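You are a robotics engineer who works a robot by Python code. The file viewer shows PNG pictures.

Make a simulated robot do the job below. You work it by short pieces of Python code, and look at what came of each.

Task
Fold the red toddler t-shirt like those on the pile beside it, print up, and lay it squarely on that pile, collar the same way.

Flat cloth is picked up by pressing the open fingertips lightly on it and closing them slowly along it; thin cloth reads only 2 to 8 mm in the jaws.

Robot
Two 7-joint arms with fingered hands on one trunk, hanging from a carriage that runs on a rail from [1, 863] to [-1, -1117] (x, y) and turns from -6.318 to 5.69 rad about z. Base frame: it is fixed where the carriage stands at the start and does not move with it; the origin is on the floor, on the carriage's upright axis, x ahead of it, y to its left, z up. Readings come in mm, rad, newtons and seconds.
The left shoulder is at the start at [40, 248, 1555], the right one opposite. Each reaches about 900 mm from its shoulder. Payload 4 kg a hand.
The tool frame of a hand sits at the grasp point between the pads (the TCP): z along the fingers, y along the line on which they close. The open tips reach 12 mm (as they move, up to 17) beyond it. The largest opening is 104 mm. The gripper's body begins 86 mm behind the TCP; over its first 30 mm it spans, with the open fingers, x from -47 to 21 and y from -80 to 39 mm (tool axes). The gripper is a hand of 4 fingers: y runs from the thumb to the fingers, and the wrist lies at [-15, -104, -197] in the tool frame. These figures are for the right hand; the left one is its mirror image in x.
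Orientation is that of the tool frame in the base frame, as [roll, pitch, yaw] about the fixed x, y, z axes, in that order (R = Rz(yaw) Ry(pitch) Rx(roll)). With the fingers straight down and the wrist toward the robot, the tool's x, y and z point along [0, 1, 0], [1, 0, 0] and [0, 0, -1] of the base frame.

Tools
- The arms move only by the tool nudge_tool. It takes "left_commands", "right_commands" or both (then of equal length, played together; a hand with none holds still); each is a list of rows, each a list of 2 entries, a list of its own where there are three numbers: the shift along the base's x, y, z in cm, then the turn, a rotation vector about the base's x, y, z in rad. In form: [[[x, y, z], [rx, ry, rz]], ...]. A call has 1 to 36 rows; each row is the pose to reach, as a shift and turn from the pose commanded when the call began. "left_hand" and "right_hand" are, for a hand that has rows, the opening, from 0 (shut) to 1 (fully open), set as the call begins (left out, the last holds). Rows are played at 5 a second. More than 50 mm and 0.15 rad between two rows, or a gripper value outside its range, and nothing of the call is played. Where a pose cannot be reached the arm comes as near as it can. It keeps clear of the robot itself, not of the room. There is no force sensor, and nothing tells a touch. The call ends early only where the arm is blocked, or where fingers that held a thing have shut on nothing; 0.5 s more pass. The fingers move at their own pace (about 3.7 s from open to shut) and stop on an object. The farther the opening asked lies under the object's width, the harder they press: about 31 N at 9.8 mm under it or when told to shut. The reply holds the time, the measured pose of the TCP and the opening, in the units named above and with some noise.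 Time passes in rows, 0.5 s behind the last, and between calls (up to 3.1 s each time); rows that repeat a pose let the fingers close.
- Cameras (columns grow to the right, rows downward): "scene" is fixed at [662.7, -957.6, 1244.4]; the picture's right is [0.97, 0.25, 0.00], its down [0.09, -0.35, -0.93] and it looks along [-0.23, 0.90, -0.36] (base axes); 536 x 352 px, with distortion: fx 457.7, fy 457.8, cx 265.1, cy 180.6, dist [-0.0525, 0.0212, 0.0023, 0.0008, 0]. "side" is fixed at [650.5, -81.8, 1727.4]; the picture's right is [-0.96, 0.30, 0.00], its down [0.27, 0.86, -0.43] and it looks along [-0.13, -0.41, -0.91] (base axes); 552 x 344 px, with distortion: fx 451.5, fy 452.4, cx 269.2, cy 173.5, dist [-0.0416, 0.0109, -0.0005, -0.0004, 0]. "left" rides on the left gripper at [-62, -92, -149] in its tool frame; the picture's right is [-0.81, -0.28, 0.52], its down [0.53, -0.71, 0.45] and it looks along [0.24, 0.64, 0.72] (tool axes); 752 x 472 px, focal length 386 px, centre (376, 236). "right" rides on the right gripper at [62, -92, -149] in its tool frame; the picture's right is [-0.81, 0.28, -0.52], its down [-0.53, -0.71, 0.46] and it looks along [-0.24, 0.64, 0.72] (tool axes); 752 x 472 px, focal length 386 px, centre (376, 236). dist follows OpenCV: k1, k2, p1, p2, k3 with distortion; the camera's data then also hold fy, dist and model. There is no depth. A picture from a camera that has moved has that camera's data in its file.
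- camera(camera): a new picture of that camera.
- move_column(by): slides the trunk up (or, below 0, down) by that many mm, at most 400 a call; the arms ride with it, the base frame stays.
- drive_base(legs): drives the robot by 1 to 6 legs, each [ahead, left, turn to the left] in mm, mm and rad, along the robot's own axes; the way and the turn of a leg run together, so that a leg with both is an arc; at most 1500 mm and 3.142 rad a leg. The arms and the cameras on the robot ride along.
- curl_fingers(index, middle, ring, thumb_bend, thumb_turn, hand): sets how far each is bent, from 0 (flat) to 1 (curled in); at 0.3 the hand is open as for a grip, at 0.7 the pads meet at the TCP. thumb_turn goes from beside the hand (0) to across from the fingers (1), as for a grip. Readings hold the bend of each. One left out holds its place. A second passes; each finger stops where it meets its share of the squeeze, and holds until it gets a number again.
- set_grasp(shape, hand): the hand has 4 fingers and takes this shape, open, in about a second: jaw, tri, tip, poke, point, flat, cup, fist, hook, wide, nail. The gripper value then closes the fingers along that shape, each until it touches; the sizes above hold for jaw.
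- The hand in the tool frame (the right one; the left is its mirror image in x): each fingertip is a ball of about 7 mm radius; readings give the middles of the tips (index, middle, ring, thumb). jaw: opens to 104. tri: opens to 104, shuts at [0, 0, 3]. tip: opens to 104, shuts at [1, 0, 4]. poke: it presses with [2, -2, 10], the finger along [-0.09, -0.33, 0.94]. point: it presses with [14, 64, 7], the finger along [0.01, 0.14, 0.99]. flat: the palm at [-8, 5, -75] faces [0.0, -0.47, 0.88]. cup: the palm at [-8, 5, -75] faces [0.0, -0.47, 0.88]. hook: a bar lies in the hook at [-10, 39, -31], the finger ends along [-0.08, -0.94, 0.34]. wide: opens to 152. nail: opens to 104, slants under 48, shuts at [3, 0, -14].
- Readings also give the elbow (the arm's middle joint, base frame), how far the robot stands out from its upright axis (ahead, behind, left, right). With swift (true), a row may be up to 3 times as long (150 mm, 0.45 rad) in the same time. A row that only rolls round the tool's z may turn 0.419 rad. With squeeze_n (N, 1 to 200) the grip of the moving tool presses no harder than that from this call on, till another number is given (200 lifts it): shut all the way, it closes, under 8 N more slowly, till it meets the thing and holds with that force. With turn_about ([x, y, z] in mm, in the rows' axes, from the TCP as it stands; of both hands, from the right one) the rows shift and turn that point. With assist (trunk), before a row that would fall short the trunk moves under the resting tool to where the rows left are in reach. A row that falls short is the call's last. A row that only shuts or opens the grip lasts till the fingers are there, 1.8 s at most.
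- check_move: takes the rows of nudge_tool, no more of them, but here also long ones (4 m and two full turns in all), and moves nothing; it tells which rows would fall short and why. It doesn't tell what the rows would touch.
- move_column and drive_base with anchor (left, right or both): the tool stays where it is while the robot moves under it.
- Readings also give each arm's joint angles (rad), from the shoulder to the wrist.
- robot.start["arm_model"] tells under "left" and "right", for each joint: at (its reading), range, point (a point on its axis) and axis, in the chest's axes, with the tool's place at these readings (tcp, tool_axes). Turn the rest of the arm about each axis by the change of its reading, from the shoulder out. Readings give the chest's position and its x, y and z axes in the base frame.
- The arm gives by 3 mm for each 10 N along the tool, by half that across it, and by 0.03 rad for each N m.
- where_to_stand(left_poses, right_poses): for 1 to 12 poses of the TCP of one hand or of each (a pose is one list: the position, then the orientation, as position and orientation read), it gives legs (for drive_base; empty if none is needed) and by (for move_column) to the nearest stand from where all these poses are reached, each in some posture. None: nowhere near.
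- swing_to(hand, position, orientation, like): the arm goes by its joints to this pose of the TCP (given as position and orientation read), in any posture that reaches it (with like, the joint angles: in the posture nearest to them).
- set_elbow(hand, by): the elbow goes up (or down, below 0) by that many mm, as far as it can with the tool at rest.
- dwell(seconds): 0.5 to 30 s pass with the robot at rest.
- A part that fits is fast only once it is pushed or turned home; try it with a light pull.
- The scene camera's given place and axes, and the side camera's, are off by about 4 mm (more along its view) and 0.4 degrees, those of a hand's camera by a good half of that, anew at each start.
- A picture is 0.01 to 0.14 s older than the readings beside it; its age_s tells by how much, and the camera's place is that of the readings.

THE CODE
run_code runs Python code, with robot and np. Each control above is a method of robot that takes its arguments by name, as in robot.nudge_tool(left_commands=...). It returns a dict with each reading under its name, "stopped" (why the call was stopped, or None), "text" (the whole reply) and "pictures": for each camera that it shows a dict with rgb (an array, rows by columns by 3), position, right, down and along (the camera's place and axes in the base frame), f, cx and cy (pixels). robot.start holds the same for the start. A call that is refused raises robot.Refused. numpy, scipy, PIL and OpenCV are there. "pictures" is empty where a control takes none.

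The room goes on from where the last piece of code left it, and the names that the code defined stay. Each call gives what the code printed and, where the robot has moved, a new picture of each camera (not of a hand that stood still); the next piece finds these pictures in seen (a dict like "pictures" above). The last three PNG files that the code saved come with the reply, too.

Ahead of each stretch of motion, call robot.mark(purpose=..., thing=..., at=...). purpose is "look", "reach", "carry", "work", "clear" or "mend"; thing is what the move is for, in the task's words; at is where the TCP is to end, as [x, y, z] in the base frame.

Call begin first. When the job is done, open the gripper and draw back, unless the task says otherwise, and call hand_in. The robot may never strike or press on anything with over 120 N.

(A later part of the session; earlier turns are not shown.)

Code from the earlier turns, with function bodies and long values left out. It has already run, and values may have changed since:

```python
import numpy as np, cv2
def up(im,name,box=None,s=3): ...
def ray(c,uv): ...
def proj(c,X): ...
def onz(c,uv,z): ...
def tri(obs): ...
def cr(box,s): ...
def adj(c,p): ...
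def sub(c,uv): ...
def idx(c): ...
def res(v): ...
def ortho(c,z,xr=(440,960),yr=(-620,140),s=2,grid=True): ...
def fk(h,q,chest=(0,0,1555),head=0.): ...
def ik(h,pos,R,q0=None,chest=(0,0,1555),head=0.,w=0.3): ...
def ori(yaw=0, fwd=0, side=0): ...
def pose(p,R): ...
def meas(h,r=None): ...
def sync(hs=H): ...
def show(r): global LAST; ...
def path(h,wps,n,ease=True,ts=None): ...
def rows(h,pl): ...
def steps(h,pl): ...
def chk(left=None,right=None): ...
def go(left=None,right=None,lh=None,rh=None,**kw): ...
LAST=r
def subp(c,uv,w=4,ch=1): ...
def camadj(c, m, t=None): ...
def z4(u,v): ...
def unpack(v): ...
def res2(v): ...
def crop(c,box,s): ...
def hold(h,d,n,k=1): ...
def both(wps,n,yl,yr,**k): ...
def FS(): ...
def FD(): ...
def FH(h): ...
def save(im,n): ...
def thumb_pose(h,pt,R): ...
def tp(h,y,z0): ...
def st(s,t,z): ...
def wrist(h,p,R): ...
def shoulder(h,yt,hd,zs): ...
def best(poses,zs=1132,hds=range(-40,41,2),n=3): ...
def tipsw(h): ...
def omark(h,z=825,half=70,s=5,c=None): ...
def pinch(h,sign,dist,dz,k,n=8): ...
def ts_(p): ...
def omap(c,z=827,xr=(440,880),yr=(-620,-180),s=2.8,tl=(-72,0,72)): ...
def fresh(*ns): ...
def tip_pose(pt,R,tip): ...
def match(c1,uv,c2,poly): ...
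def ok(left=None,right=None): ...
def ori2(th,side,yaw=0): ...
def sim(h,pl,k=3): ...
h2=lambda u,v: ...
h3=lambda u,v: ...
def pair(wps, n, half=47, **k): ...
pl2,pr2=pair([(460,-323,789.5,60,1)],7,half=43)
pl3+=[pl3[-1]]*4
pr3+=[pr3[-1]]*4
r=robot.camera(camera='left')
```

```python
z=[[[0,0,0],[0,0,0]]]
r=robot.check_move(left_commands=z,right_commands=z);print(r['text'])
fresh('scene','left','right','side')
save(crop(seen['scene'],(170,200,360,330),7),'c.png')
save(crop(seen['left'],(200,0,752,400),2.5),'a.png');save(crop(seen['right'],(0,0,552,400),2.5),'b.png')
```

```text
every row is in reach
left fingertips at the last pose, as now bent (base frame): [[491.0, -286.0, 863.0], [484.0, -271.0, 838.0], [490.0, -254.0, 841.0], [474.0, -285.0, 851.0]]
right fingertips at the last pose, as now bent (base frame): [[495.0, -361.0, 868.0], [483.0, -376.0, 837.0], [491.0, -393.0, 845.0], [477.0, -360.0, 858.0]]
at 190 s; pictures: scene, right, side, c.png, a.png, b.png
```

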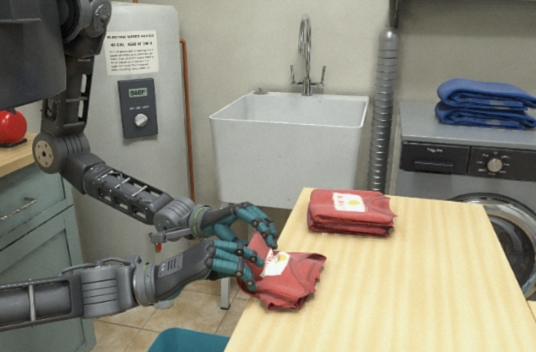

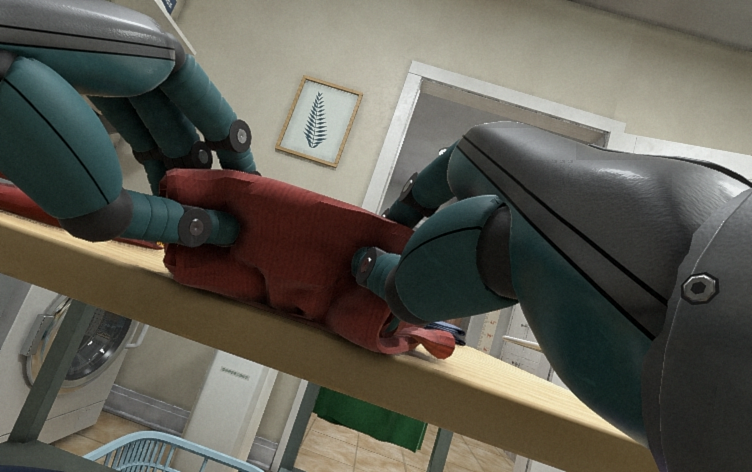

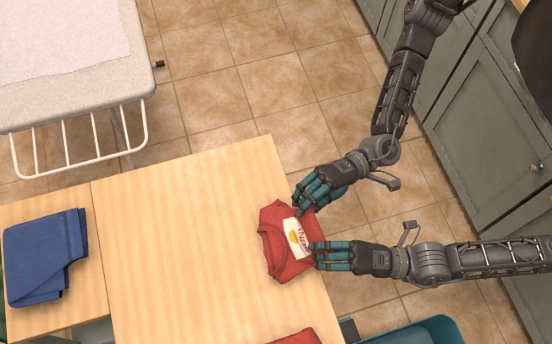

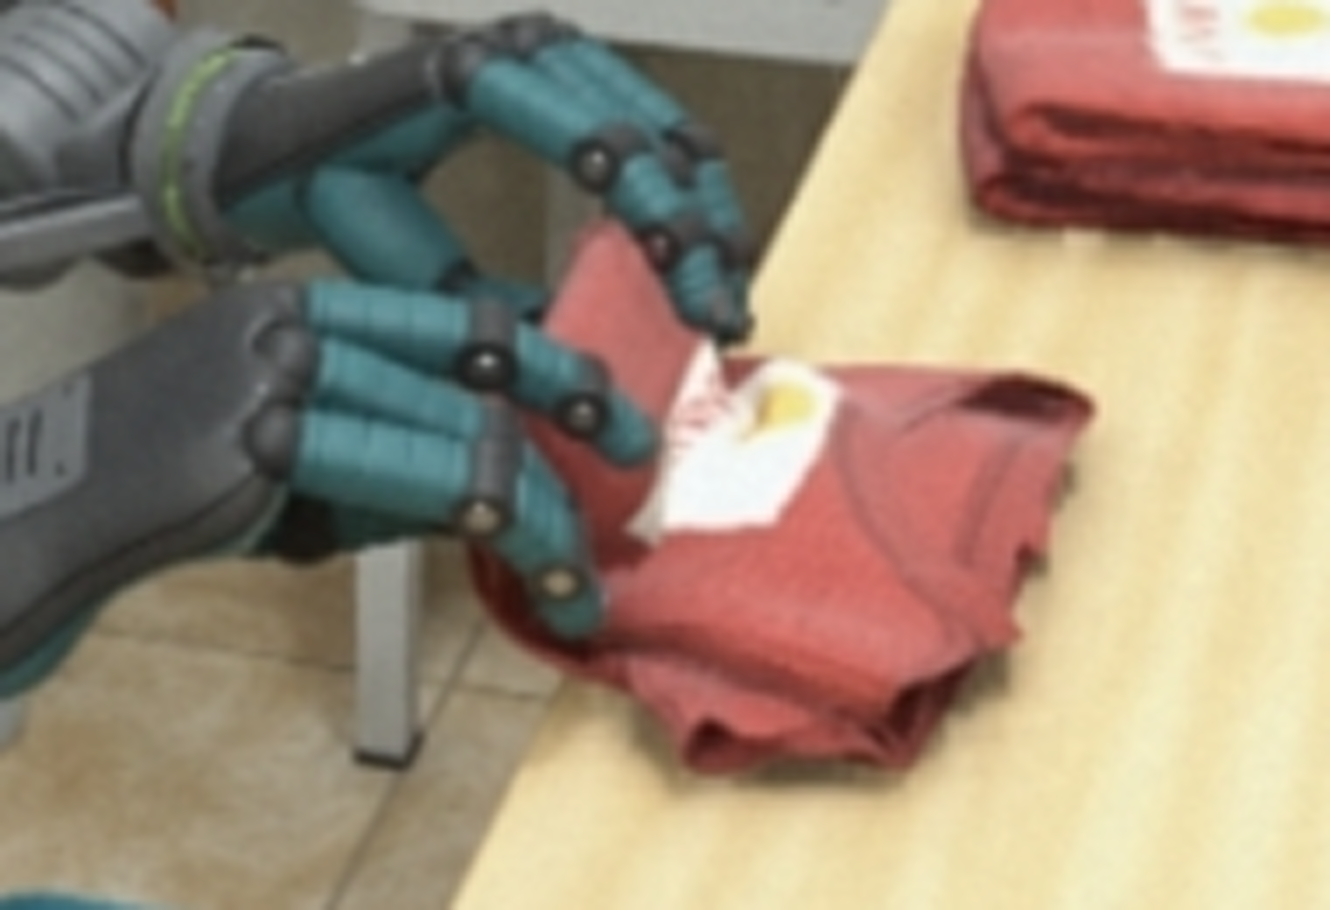

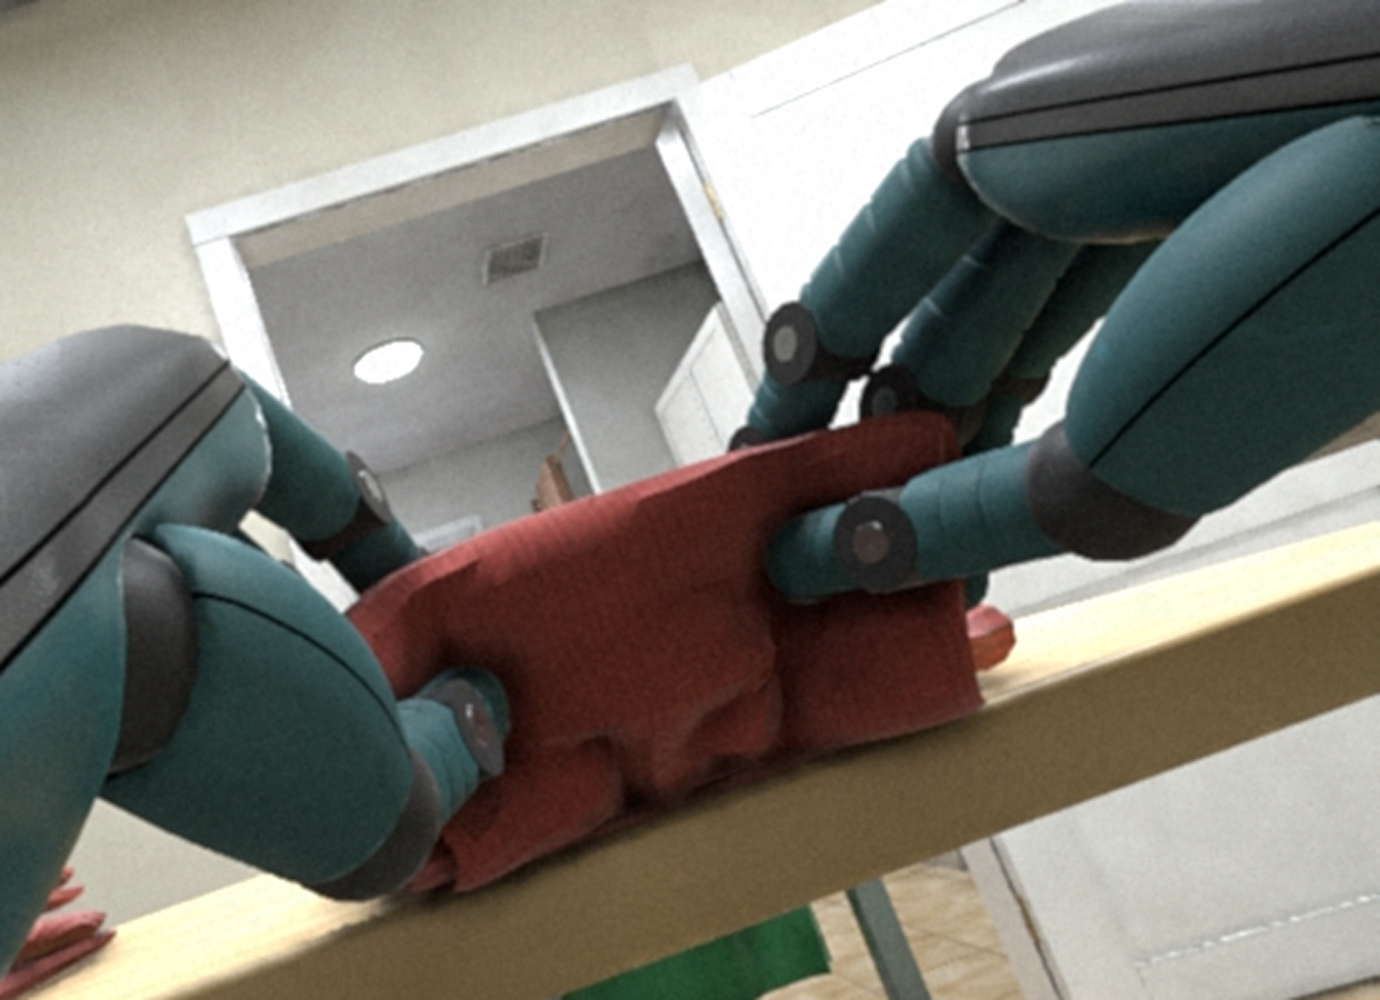

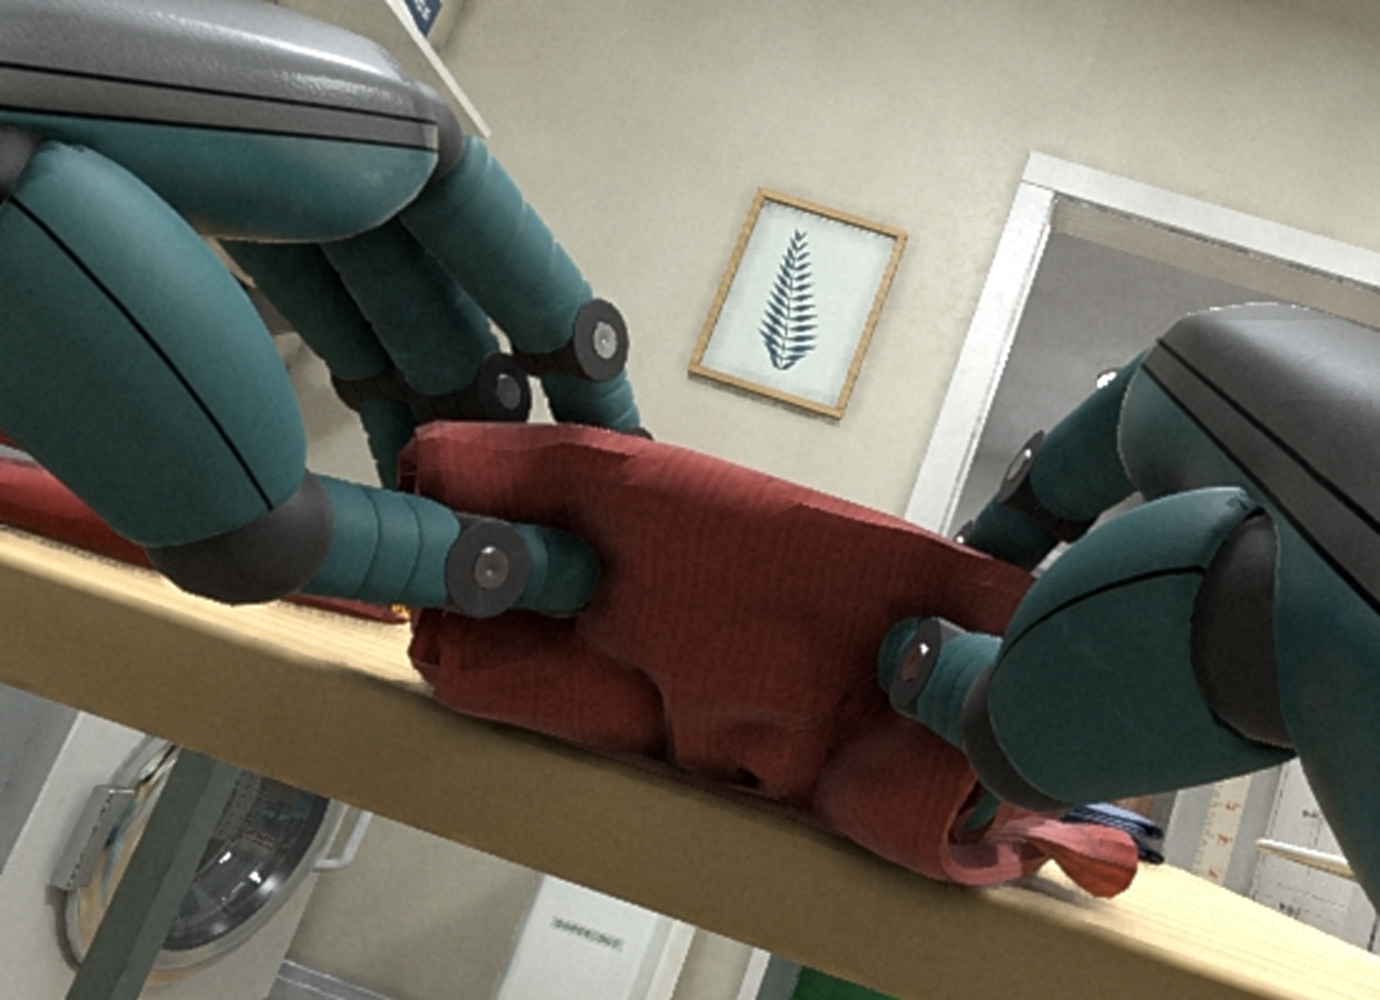

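```python
w1=[(497,-322,895,70,0),(535,-312,965,82,1)]
w2=[(595,-200,990,85,5),(655,-62,985,85,8),(650,-62,950,82,8),(590,-72,890,66,8),(575,-74,872,62,8)]
pl,pr=pair(w1+w2,36,half=45)
chk(pl,pr)
sim('left',pl,4);sim('right',pr,4)
```

```text
[(np.float64(26.1), 0.05), (np.float64(26.3), 0.051)] right hand would fall short: row 25, 26, 27, 28, 29 (row 25: the arm would meet the robot's body; short by 5.0 mm and 0.0 rad; the last pose is in reach with the trunk moved by -100.0 mm; with assist the robot looks for a place from which the rows are in reach)
left fingertips at the last pose, as now bent (base frame): [[583.0, -35.0, 895.0], [575.0, -20.0, 870.0], [578.0, -3.0, 872.0], [566.0, -36.0, 882.0]]
right fingertips at the last pose, as now bent (base frame): [[597.0, -110.0, 900.0], [589.0, -126.0, 868.0], [599.0, -142.0, 877.0], [579.0, -112.0, 889.0]]
left 3 [ 490. -278.  877.] [-0.36  0.   -0.24  1.78 -0.28  0.41  0.37] 0.0 elbow [ -46. -101.  930.]
left 7 [ 514. -274.  933.] [-0.29 -0.01 -0.23  1.8  -0.29  0.48  0.35] 0.0 elbow [ -23. -103.  925.]
left 11 [ 546. -255.  973.] [-0.19 -0.   -0.19  1.76 -0.28  0.54  0.34] 0.0 elbow [  11. -102.  920.]
left 15 [ 580. -180.  989.] [-0.1   0.09 -0.09  1.72 -0.24  0.55  0.42] 0.0 elbow [ 39. -67. 920.]
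left 19 [617. -95. 990.] [-0.    0.21  0.    1.58 -0.19  0.61  0.51] 0.0 elbow [ 73. -27. 927.]
left 23 [647. -22. 986.] [ 0.1   0.31  0.05  1.41 -0.15  0.68  0.59] 0.0 elbow [104.   4. 940.]
left 27 [638. -18. 939.] [ 0.06  0.31  0.04  1.37 -0.15  0.66  0.6 ] 0.0 elbow [ 92.   5. 938.]
left 31 [595. -26. 901.] [-0.12  0.34  0.03  1.55 -0.14  0.47  0.65] 0.0 elbow [ 38.  15. 937.]
left 35 [569. -29. 872.] [-0.21  0.37  0.03  1.63 -0.13  0.38  0.69] 0.0 elbow [ 10.  22. 942.]
right 3 [ 490. -367.  878.] [ 0.06  0.48 -0.94  1.74 -1.9  -0.74  2.37] 0.0 elbow [  72. -721.  947.]
right 7 [ 515. -364.  934.] [ 0.14  0.49 -0.94  1.74 -1.98 -0.77  2.4 ] 0.0 elbow [  98. -721.  952.]
right 11 [ 549. -345.  973.] [ 0.28  0.43 -0.97  1.66 -2.05 -0.79  2.47] 0.0 elbow [ 137. -704.  955.]
right 15 [ 587. -271.  989.] [ 0.42  0.23 -1.02  1.44 -2.09 -0.77  2.5 ] 0.0 elbow [ 185. -642.  958.]
right 19 [ 627. -186.  990.] [ 0.59 -0.03 -1.08  1.06 -2.14 -0.83  2.6 ] 0.0 elbow [ 231. -557.  984.]
right 23 [ 659. -112.  987.] [ 0.89 -0.38 -1.46  0.38 -1.84 -1.06  2.82] 0.1 elbow [ 266. -444. 1064.]
right 27 [ 652. -107.  940.] [ 0.86 -0.38 -1.57  0.37 -1.7  -1.02  2.83] 5.4 elbow [ 259. -444. 1056.]
right 31 [ 608. -115.  901.] [ 0.75 -0.18 -1.49  0.8  -1.56 -0.91  2.54] 0.0 elbow [ 254. -506. 1016.]
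right 35 [ 581. -119.  872.] [ 0.68 -0.11 -1.45  0.95 -1.46 -0.85  2.4 ] 0.0 elbow [ 241. -526.  998.]
at 190 s; pictures: scene, side
```

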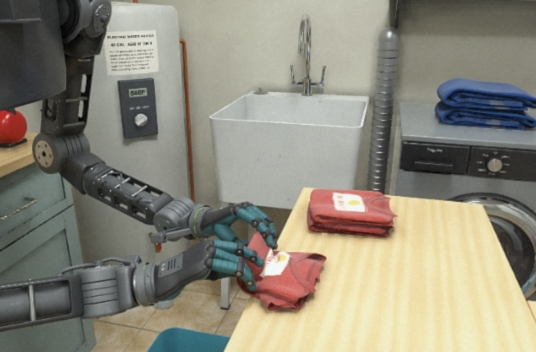

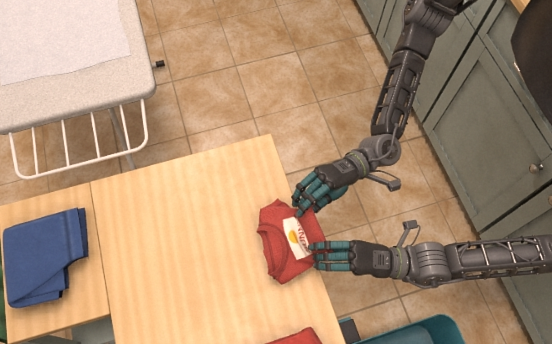

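```python
robot.mark(purpose='carry',thing='folded red t-shirt onto the pile',at=[575,-74,875])
pl,pr=pair([(497,-322,895,70,0),(540,-320,972,84,1)],12,half=45.5)
if ok(pl,pr):
    r=go(pl,pr)
    fresh('scene','left','right','side')
    save(crop(seen['scene'],(200,130,400,330),6),'c.png')
    save(crop(seen['left'],(250,120,700,472),3),'a.png');save(crop(seen['right'],(50,120,500,472),3),'b.png')
    print(tipsw('left').round(),tipsw('right').round())
```

```text
[(np.float64(15.3), 0.045), (np.float64(15.4), 0.045)] every row is in reach
t 193.0 stopped None base [-3.1, -345.6, -0.007] chest z 1243.7
  left [ 539.  -276.   972.9] dev [-0.2 -1.5  0.9] [ 0.007  0.004 -0.002] gap 10.3 tips [[-5.4, 27.6, 3.0], [11.6, -1.8, 3.0], [28.4, 6.1, 1.2], [-9.1, 9.0, -5.6]] bend [0.55, 0.72, 0.7, 0.73, 0.99] 
     elbow [11.0, -102.2, 918.9] q [-0.182, -0.002, -0.241, 1.749, -0.244, 0.555, 0.276]
  right [ 540.  -364.7  972.6] dev [-0.8  0.8  0.6] [-0.004  0.001  0.   ] gap 6.5 tips [[5.9, 32.4, 4.5], [-11.1, -1.7, 2.8], [-28.3, 10.8, -0.2], [10.8, 15.1, -5.0]] bend [0.5, 0.72, 0.67, 0.74, 0.99] 
     elbow [131.0, -721.1, 959.0] q [0.257, 0.487, -0.97, 1.689, -2.056, -0.829, 2.475]
[[ 543. -282. 1000.]
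 [ 546. -266.  970.]
 [ 551. -250.  978.]
 [ 531. -282.  983.]] [[ 545. -357. 1005.]
 [ 547. -374.  970.]
 [ 552. -391.  982.]
 [ 533. -357.  989.]]
at 193 s; pictures: scene, right, left, side, c.png, a.png, b.png
```

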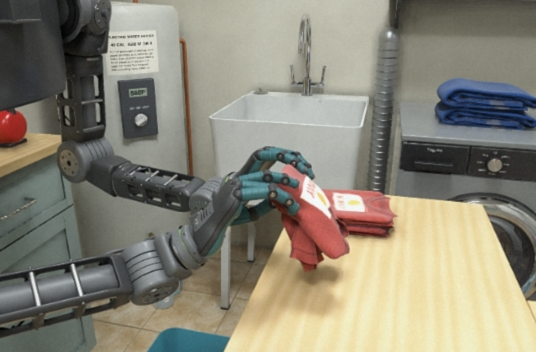

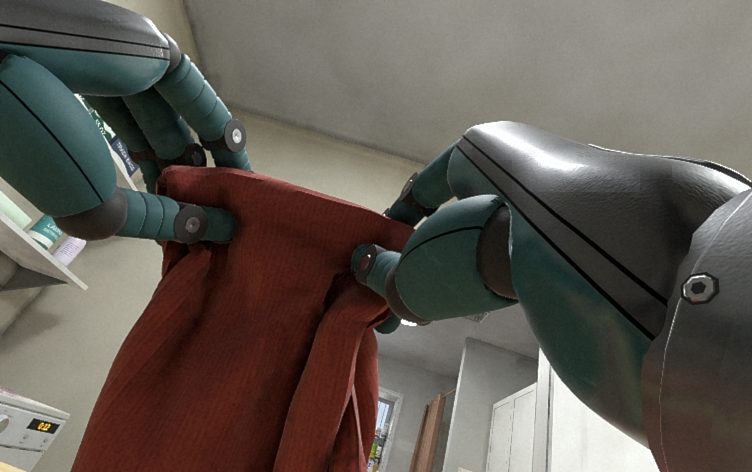

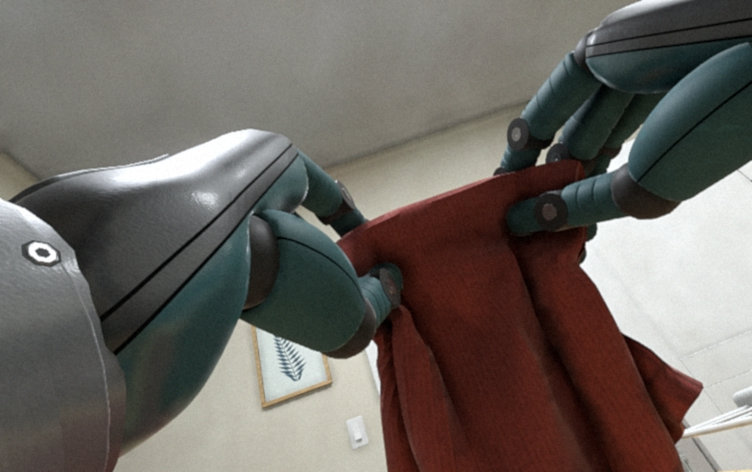

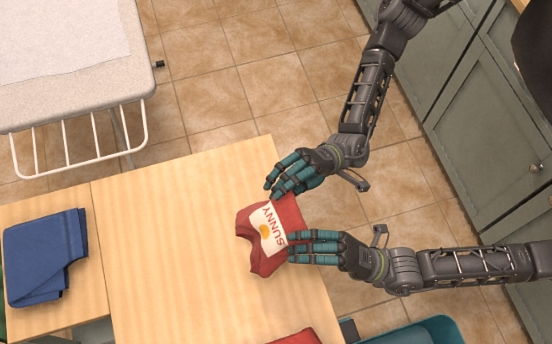

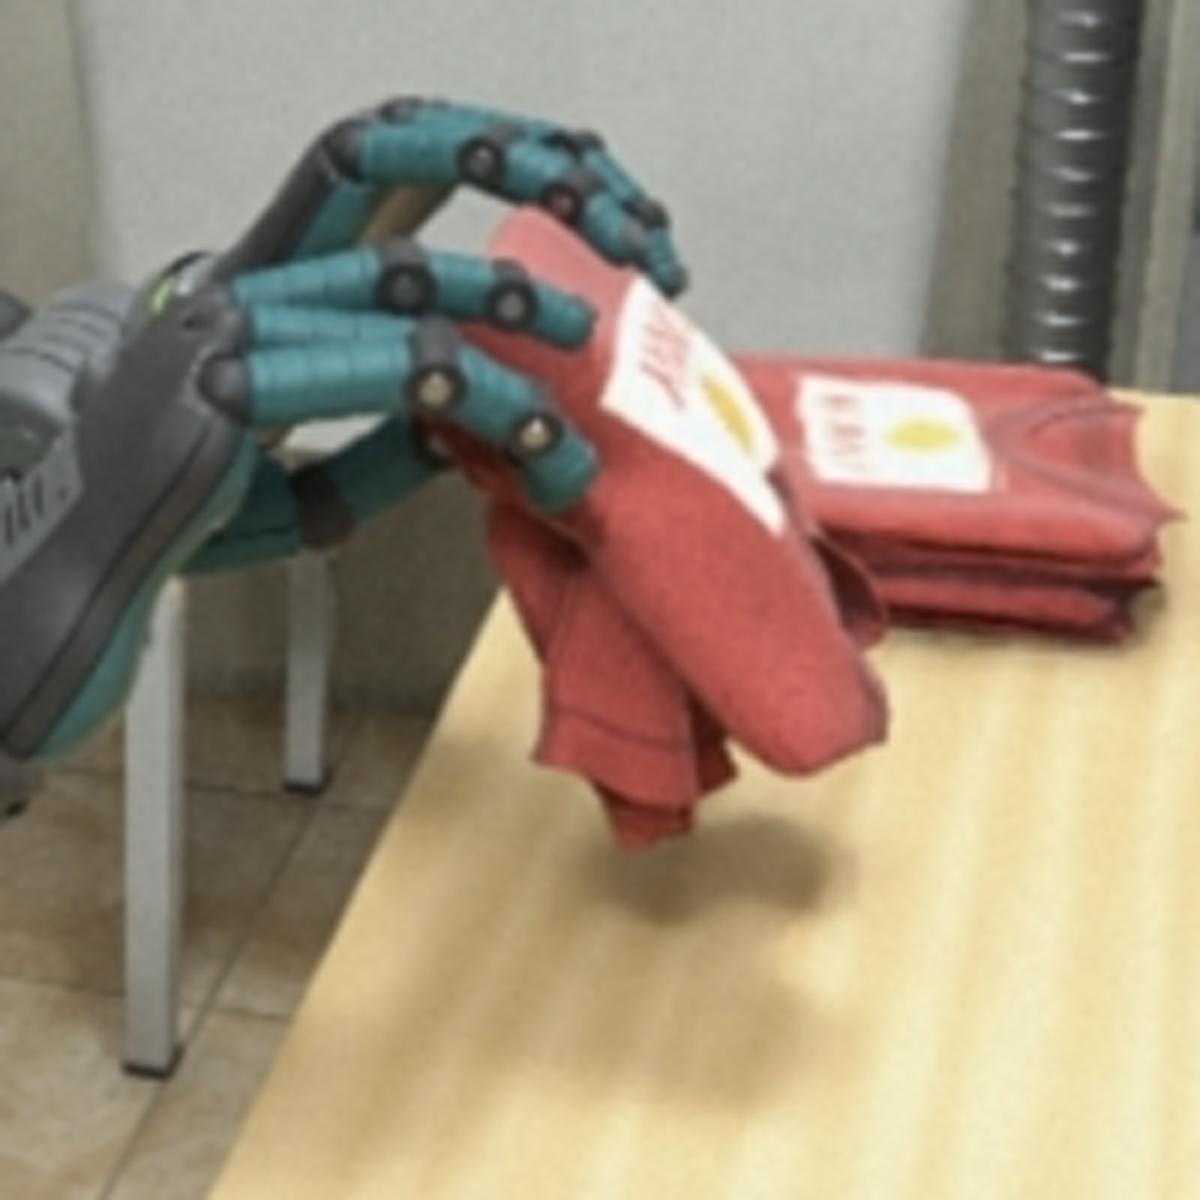

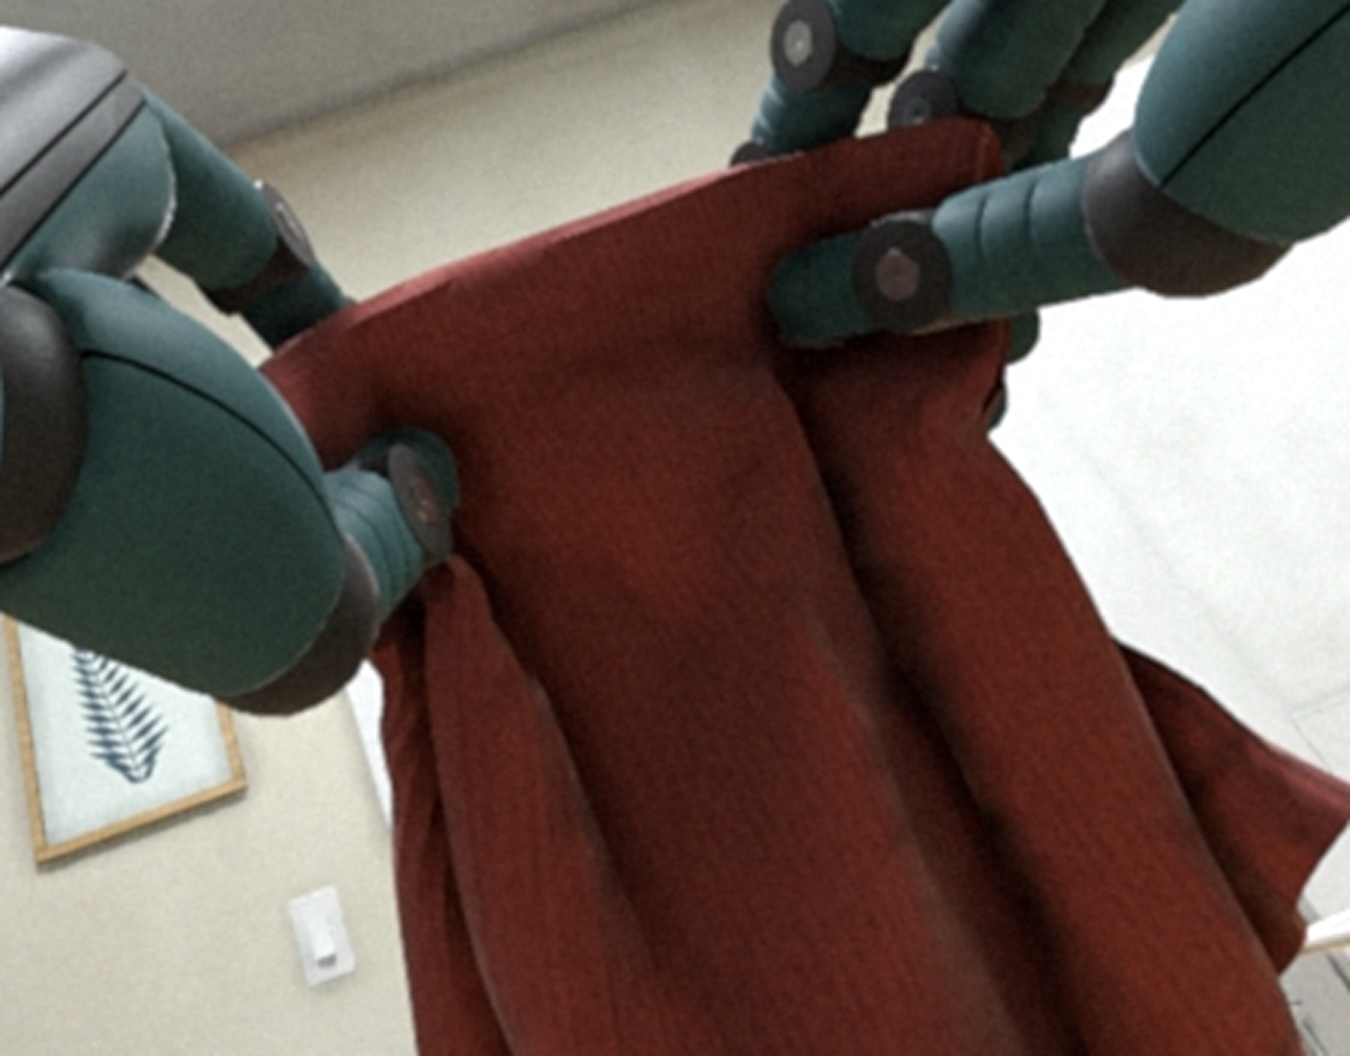

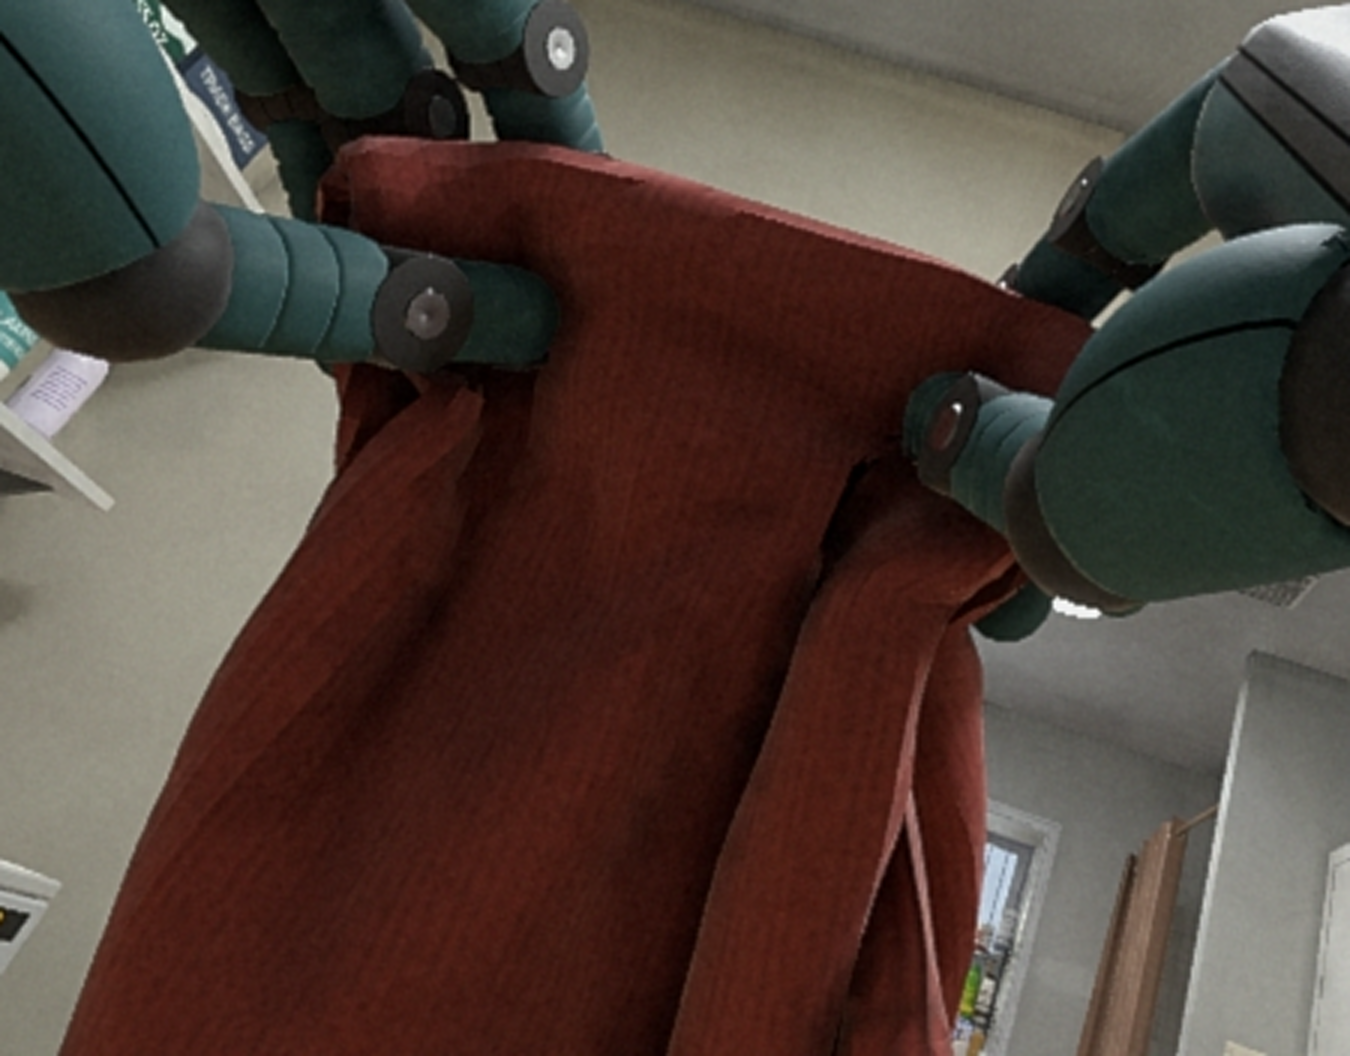

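```python
cl,crr,cs,cd=FH('left'),FH('right'),FS(),FD()
c6=cr((200,130,400,330),6)
print('corner tip',tri([(cl,(703,384)),(cs,c6(533,760))]))
print('corner base',tri([(cl,(683,434)),(cs,c6(690,803))]))
o,d=ray(cs,c6(632,850))
for y in (-400,-390,-380,-370): print('lowest',(o+d*(y-o[1])/d[1]).round(), proj(cl,o+d*(y-o[1])/d[1]).round())
save(crop(seen['side'],(220,175,340,295),9),'a.png')
save(crop(seen['left'],(560,280,752,472),5),'b.png')
im=crop(seen['scene'],(260,190,370,290),11);save(im,'c.png')
```

```text
corner tip (array([ 545.49109306, -385.62849015,  901.98465364]), [1.1, 1.1])
corner base (array([ 582.47212452, -383.46279992,  890.29942247]), [4.9, 4.9])
lowest [ 573. -400.  891.] [[713. 410.]]
lowest [ 572. -390.  884.] [[706. 433.]]
lowest [ 570. -380.  878.] [[698. 457.]]
lowest [ 569. -370.  872.] [[690. 483.]]
at 193 s; pictures: a.png, b.png, c.png
```

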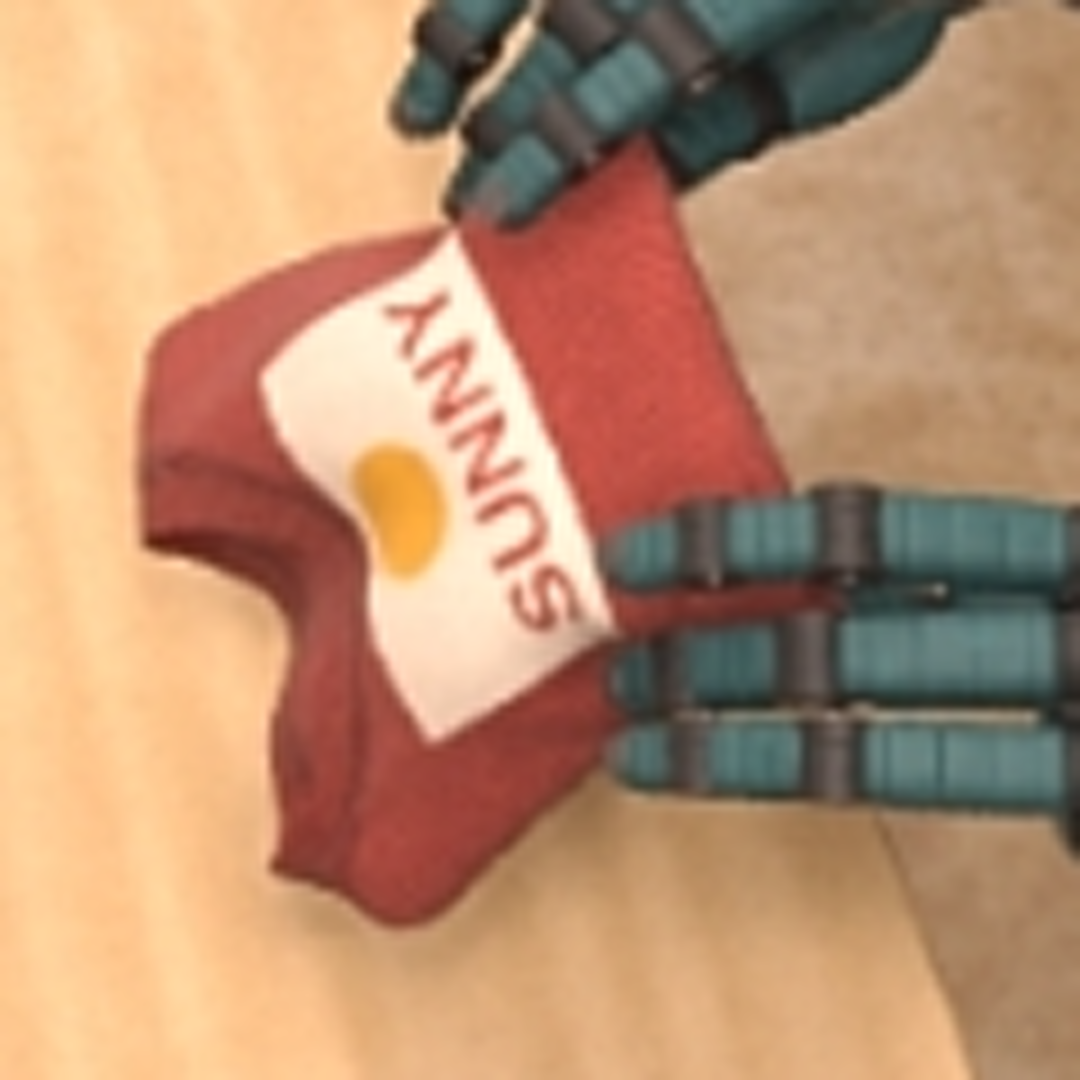

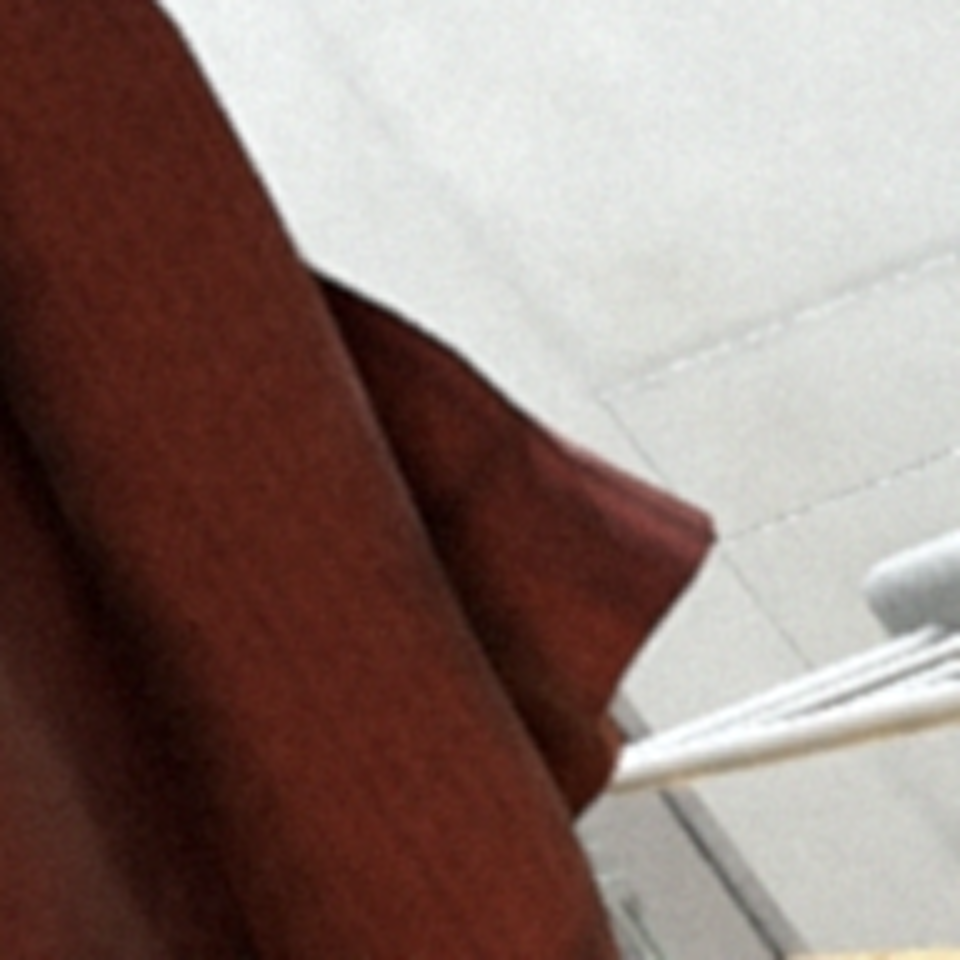

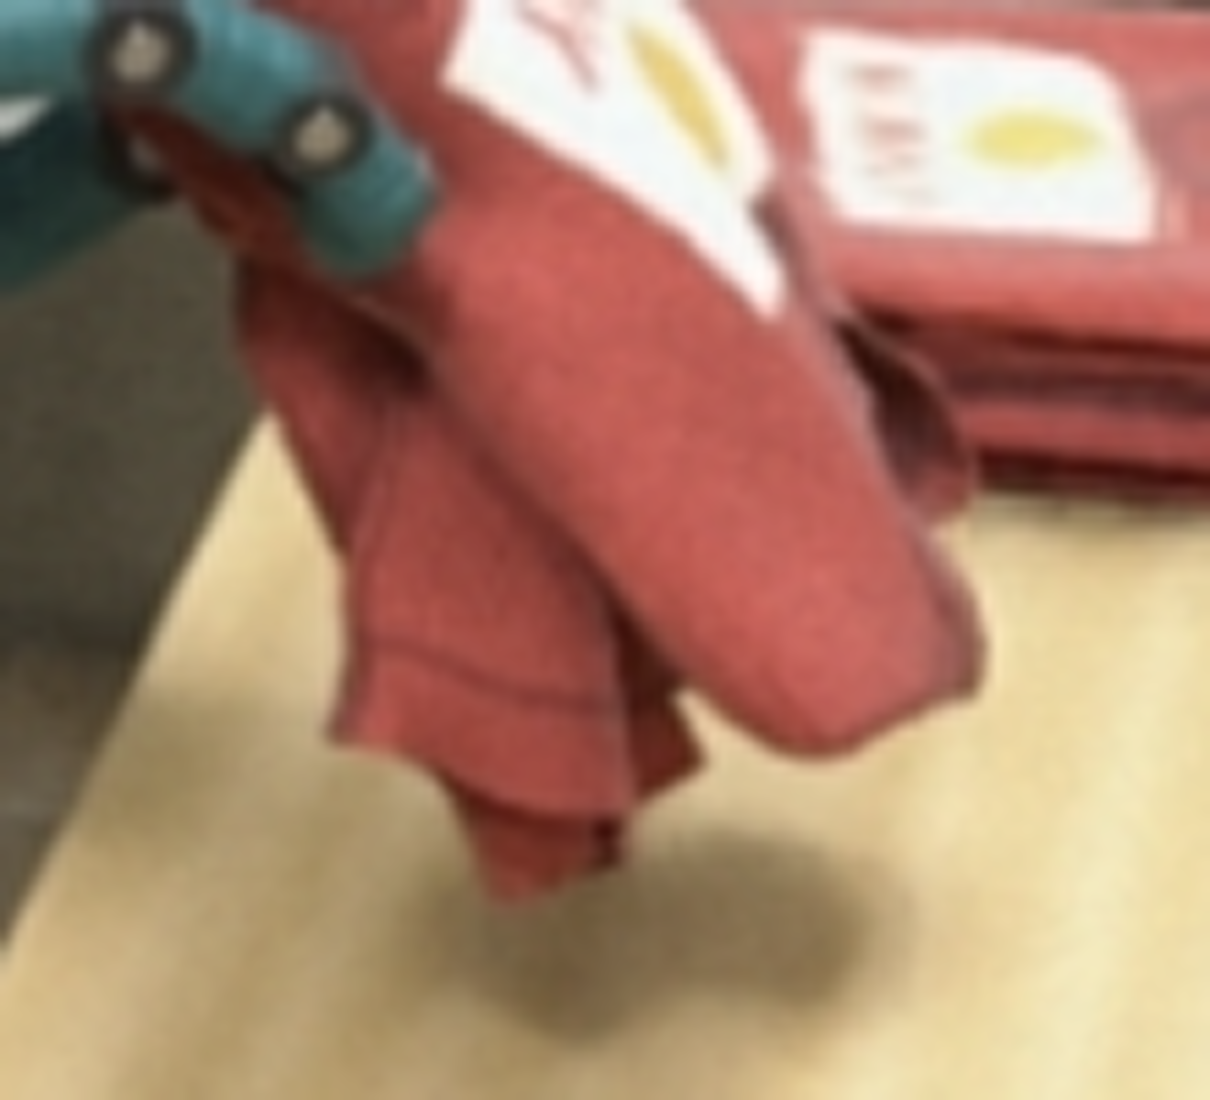

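```python
s9=cr((220,175,340,295),9)
for n,u,v in [('BR',(455,230),(605,405)),('BL',(612,635),(641,279)),('TR',(260,378),(782,532)),('sun',(398,510),(728,415)),('Rtip',(142,543),(885,738)),('Ltip',(272,866),(880,637))]:
    X,e=tri([(cd,s9(*u)),(cs,c6(*v))]);print(n,X.round(),e)
print('TL',onz(cd,s9(432,745),945).round(),'Lsh',onz(cd,s9(400,925),905).round(),'Rsh',onz(cd,s9(150,350),900).round())
a3=cr((250,120,700,472),3);b3=cr((50,120,500,472),3)
print('foldR',onz(cl,a3(985,125),1000).round(),'foldL',onz(crr,b3(345,145),1005).round())
for zz in (995,1000,1005,1010): print(zz,onz(cl,a3(985,125),zz).round(),onz(crr,b3(345,145),zz).round(),onz(cd,s9(645,145),zz).round(),onz(cd,s9(785,475),zz).round())
print(LAST['stands out'])
```

```text
BR [ 556. -359.  987.] [0.2, 0.2]
BL [ 551. -272.  987.] [0.8, 0.8]
TR [ 599. -352.  955.] [0.3, 0.3]
sun [ 581. -313.  968.] [0.5, 0.5]
Rtip [ 629. -344.  898.] [1.0, 1.0]
Ltip [ 621. -272.  888.] [0.8, 0.8]
TL [ 587. -272.  945.] Lsh [ 601. -249.  905.] Rsh [ 617. -384.  900.]
foldR [ 513. -385. 1000.] foldL [ 534. -237. 1005.]
995 [ 506. -380.  995.] [ 520. -250.  995.] [ 516. -362.  995.] [ 512. -290.  995.]
1000 [ 513. -385. 1000.] [ 527. -243. 1000.] [ 517. -360. 1000.] [ 513. -289. 1000.]
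1005 [ 520. -391. 1005.] [ 534. -237. 1005.] [ 518. -358. 1005.] [ 514. -287. 1005.]
1010 [ 527. -396. 1010.] [ 542. -231. 1010.] [ 519. -356. 1010.] [ 515. -286. 1010.]
[560.0, 90.0, 300.0, 460.0]
at 193 s; pictures: none, as the robot has not moved
```

```python
s8=cr((230,170,380,300),8)
for n,u,z in [('Rtip',(217,490),845),('Ltip',(305,830),845),('sun',(500,530),850),('Rsh',(243,318),835),('Lsh',(415,912),835),('hem',(268,655),825),('corner',(383,230),830),('TR',(422,400),850),('TL',(535,718),850)]:
    print(n,onz(cd,s8(*u),z).round())
pts=np.array([(707,-89,856),(693,-5,856),(692,-127,852),(670,18,852),(547,-144,850),(523,-13,850),(618,-61.5,859)])
c0=dict(cs);c0['rgb']=robot.start['pictures']['scene']['rgb']
im=crop(cs,(290,170,420,250),11).copy()
for uv in proj(cs,pts): cv2.circle(im,(int((uv[0]-290+.5)*11),int((uv[1]-170+.5)*11)),5,(0,0,255),-1)
save(im,'a.png')
```

```text
Rtip [ 584. -356.  845.]
Ltip [ 588. -266.  845.]
sun [ 519. -323.  850.]
Rsh [ 564. -402.  835.]
Lsh [ 568. -241.  835.]
hem [ 583. -316.  825.]
corner [ 520. -417.  830.]
TR [ 528. -362.  850.]
TL [ 526. -275.  850.]
at 193 s; pictures: a.png
```

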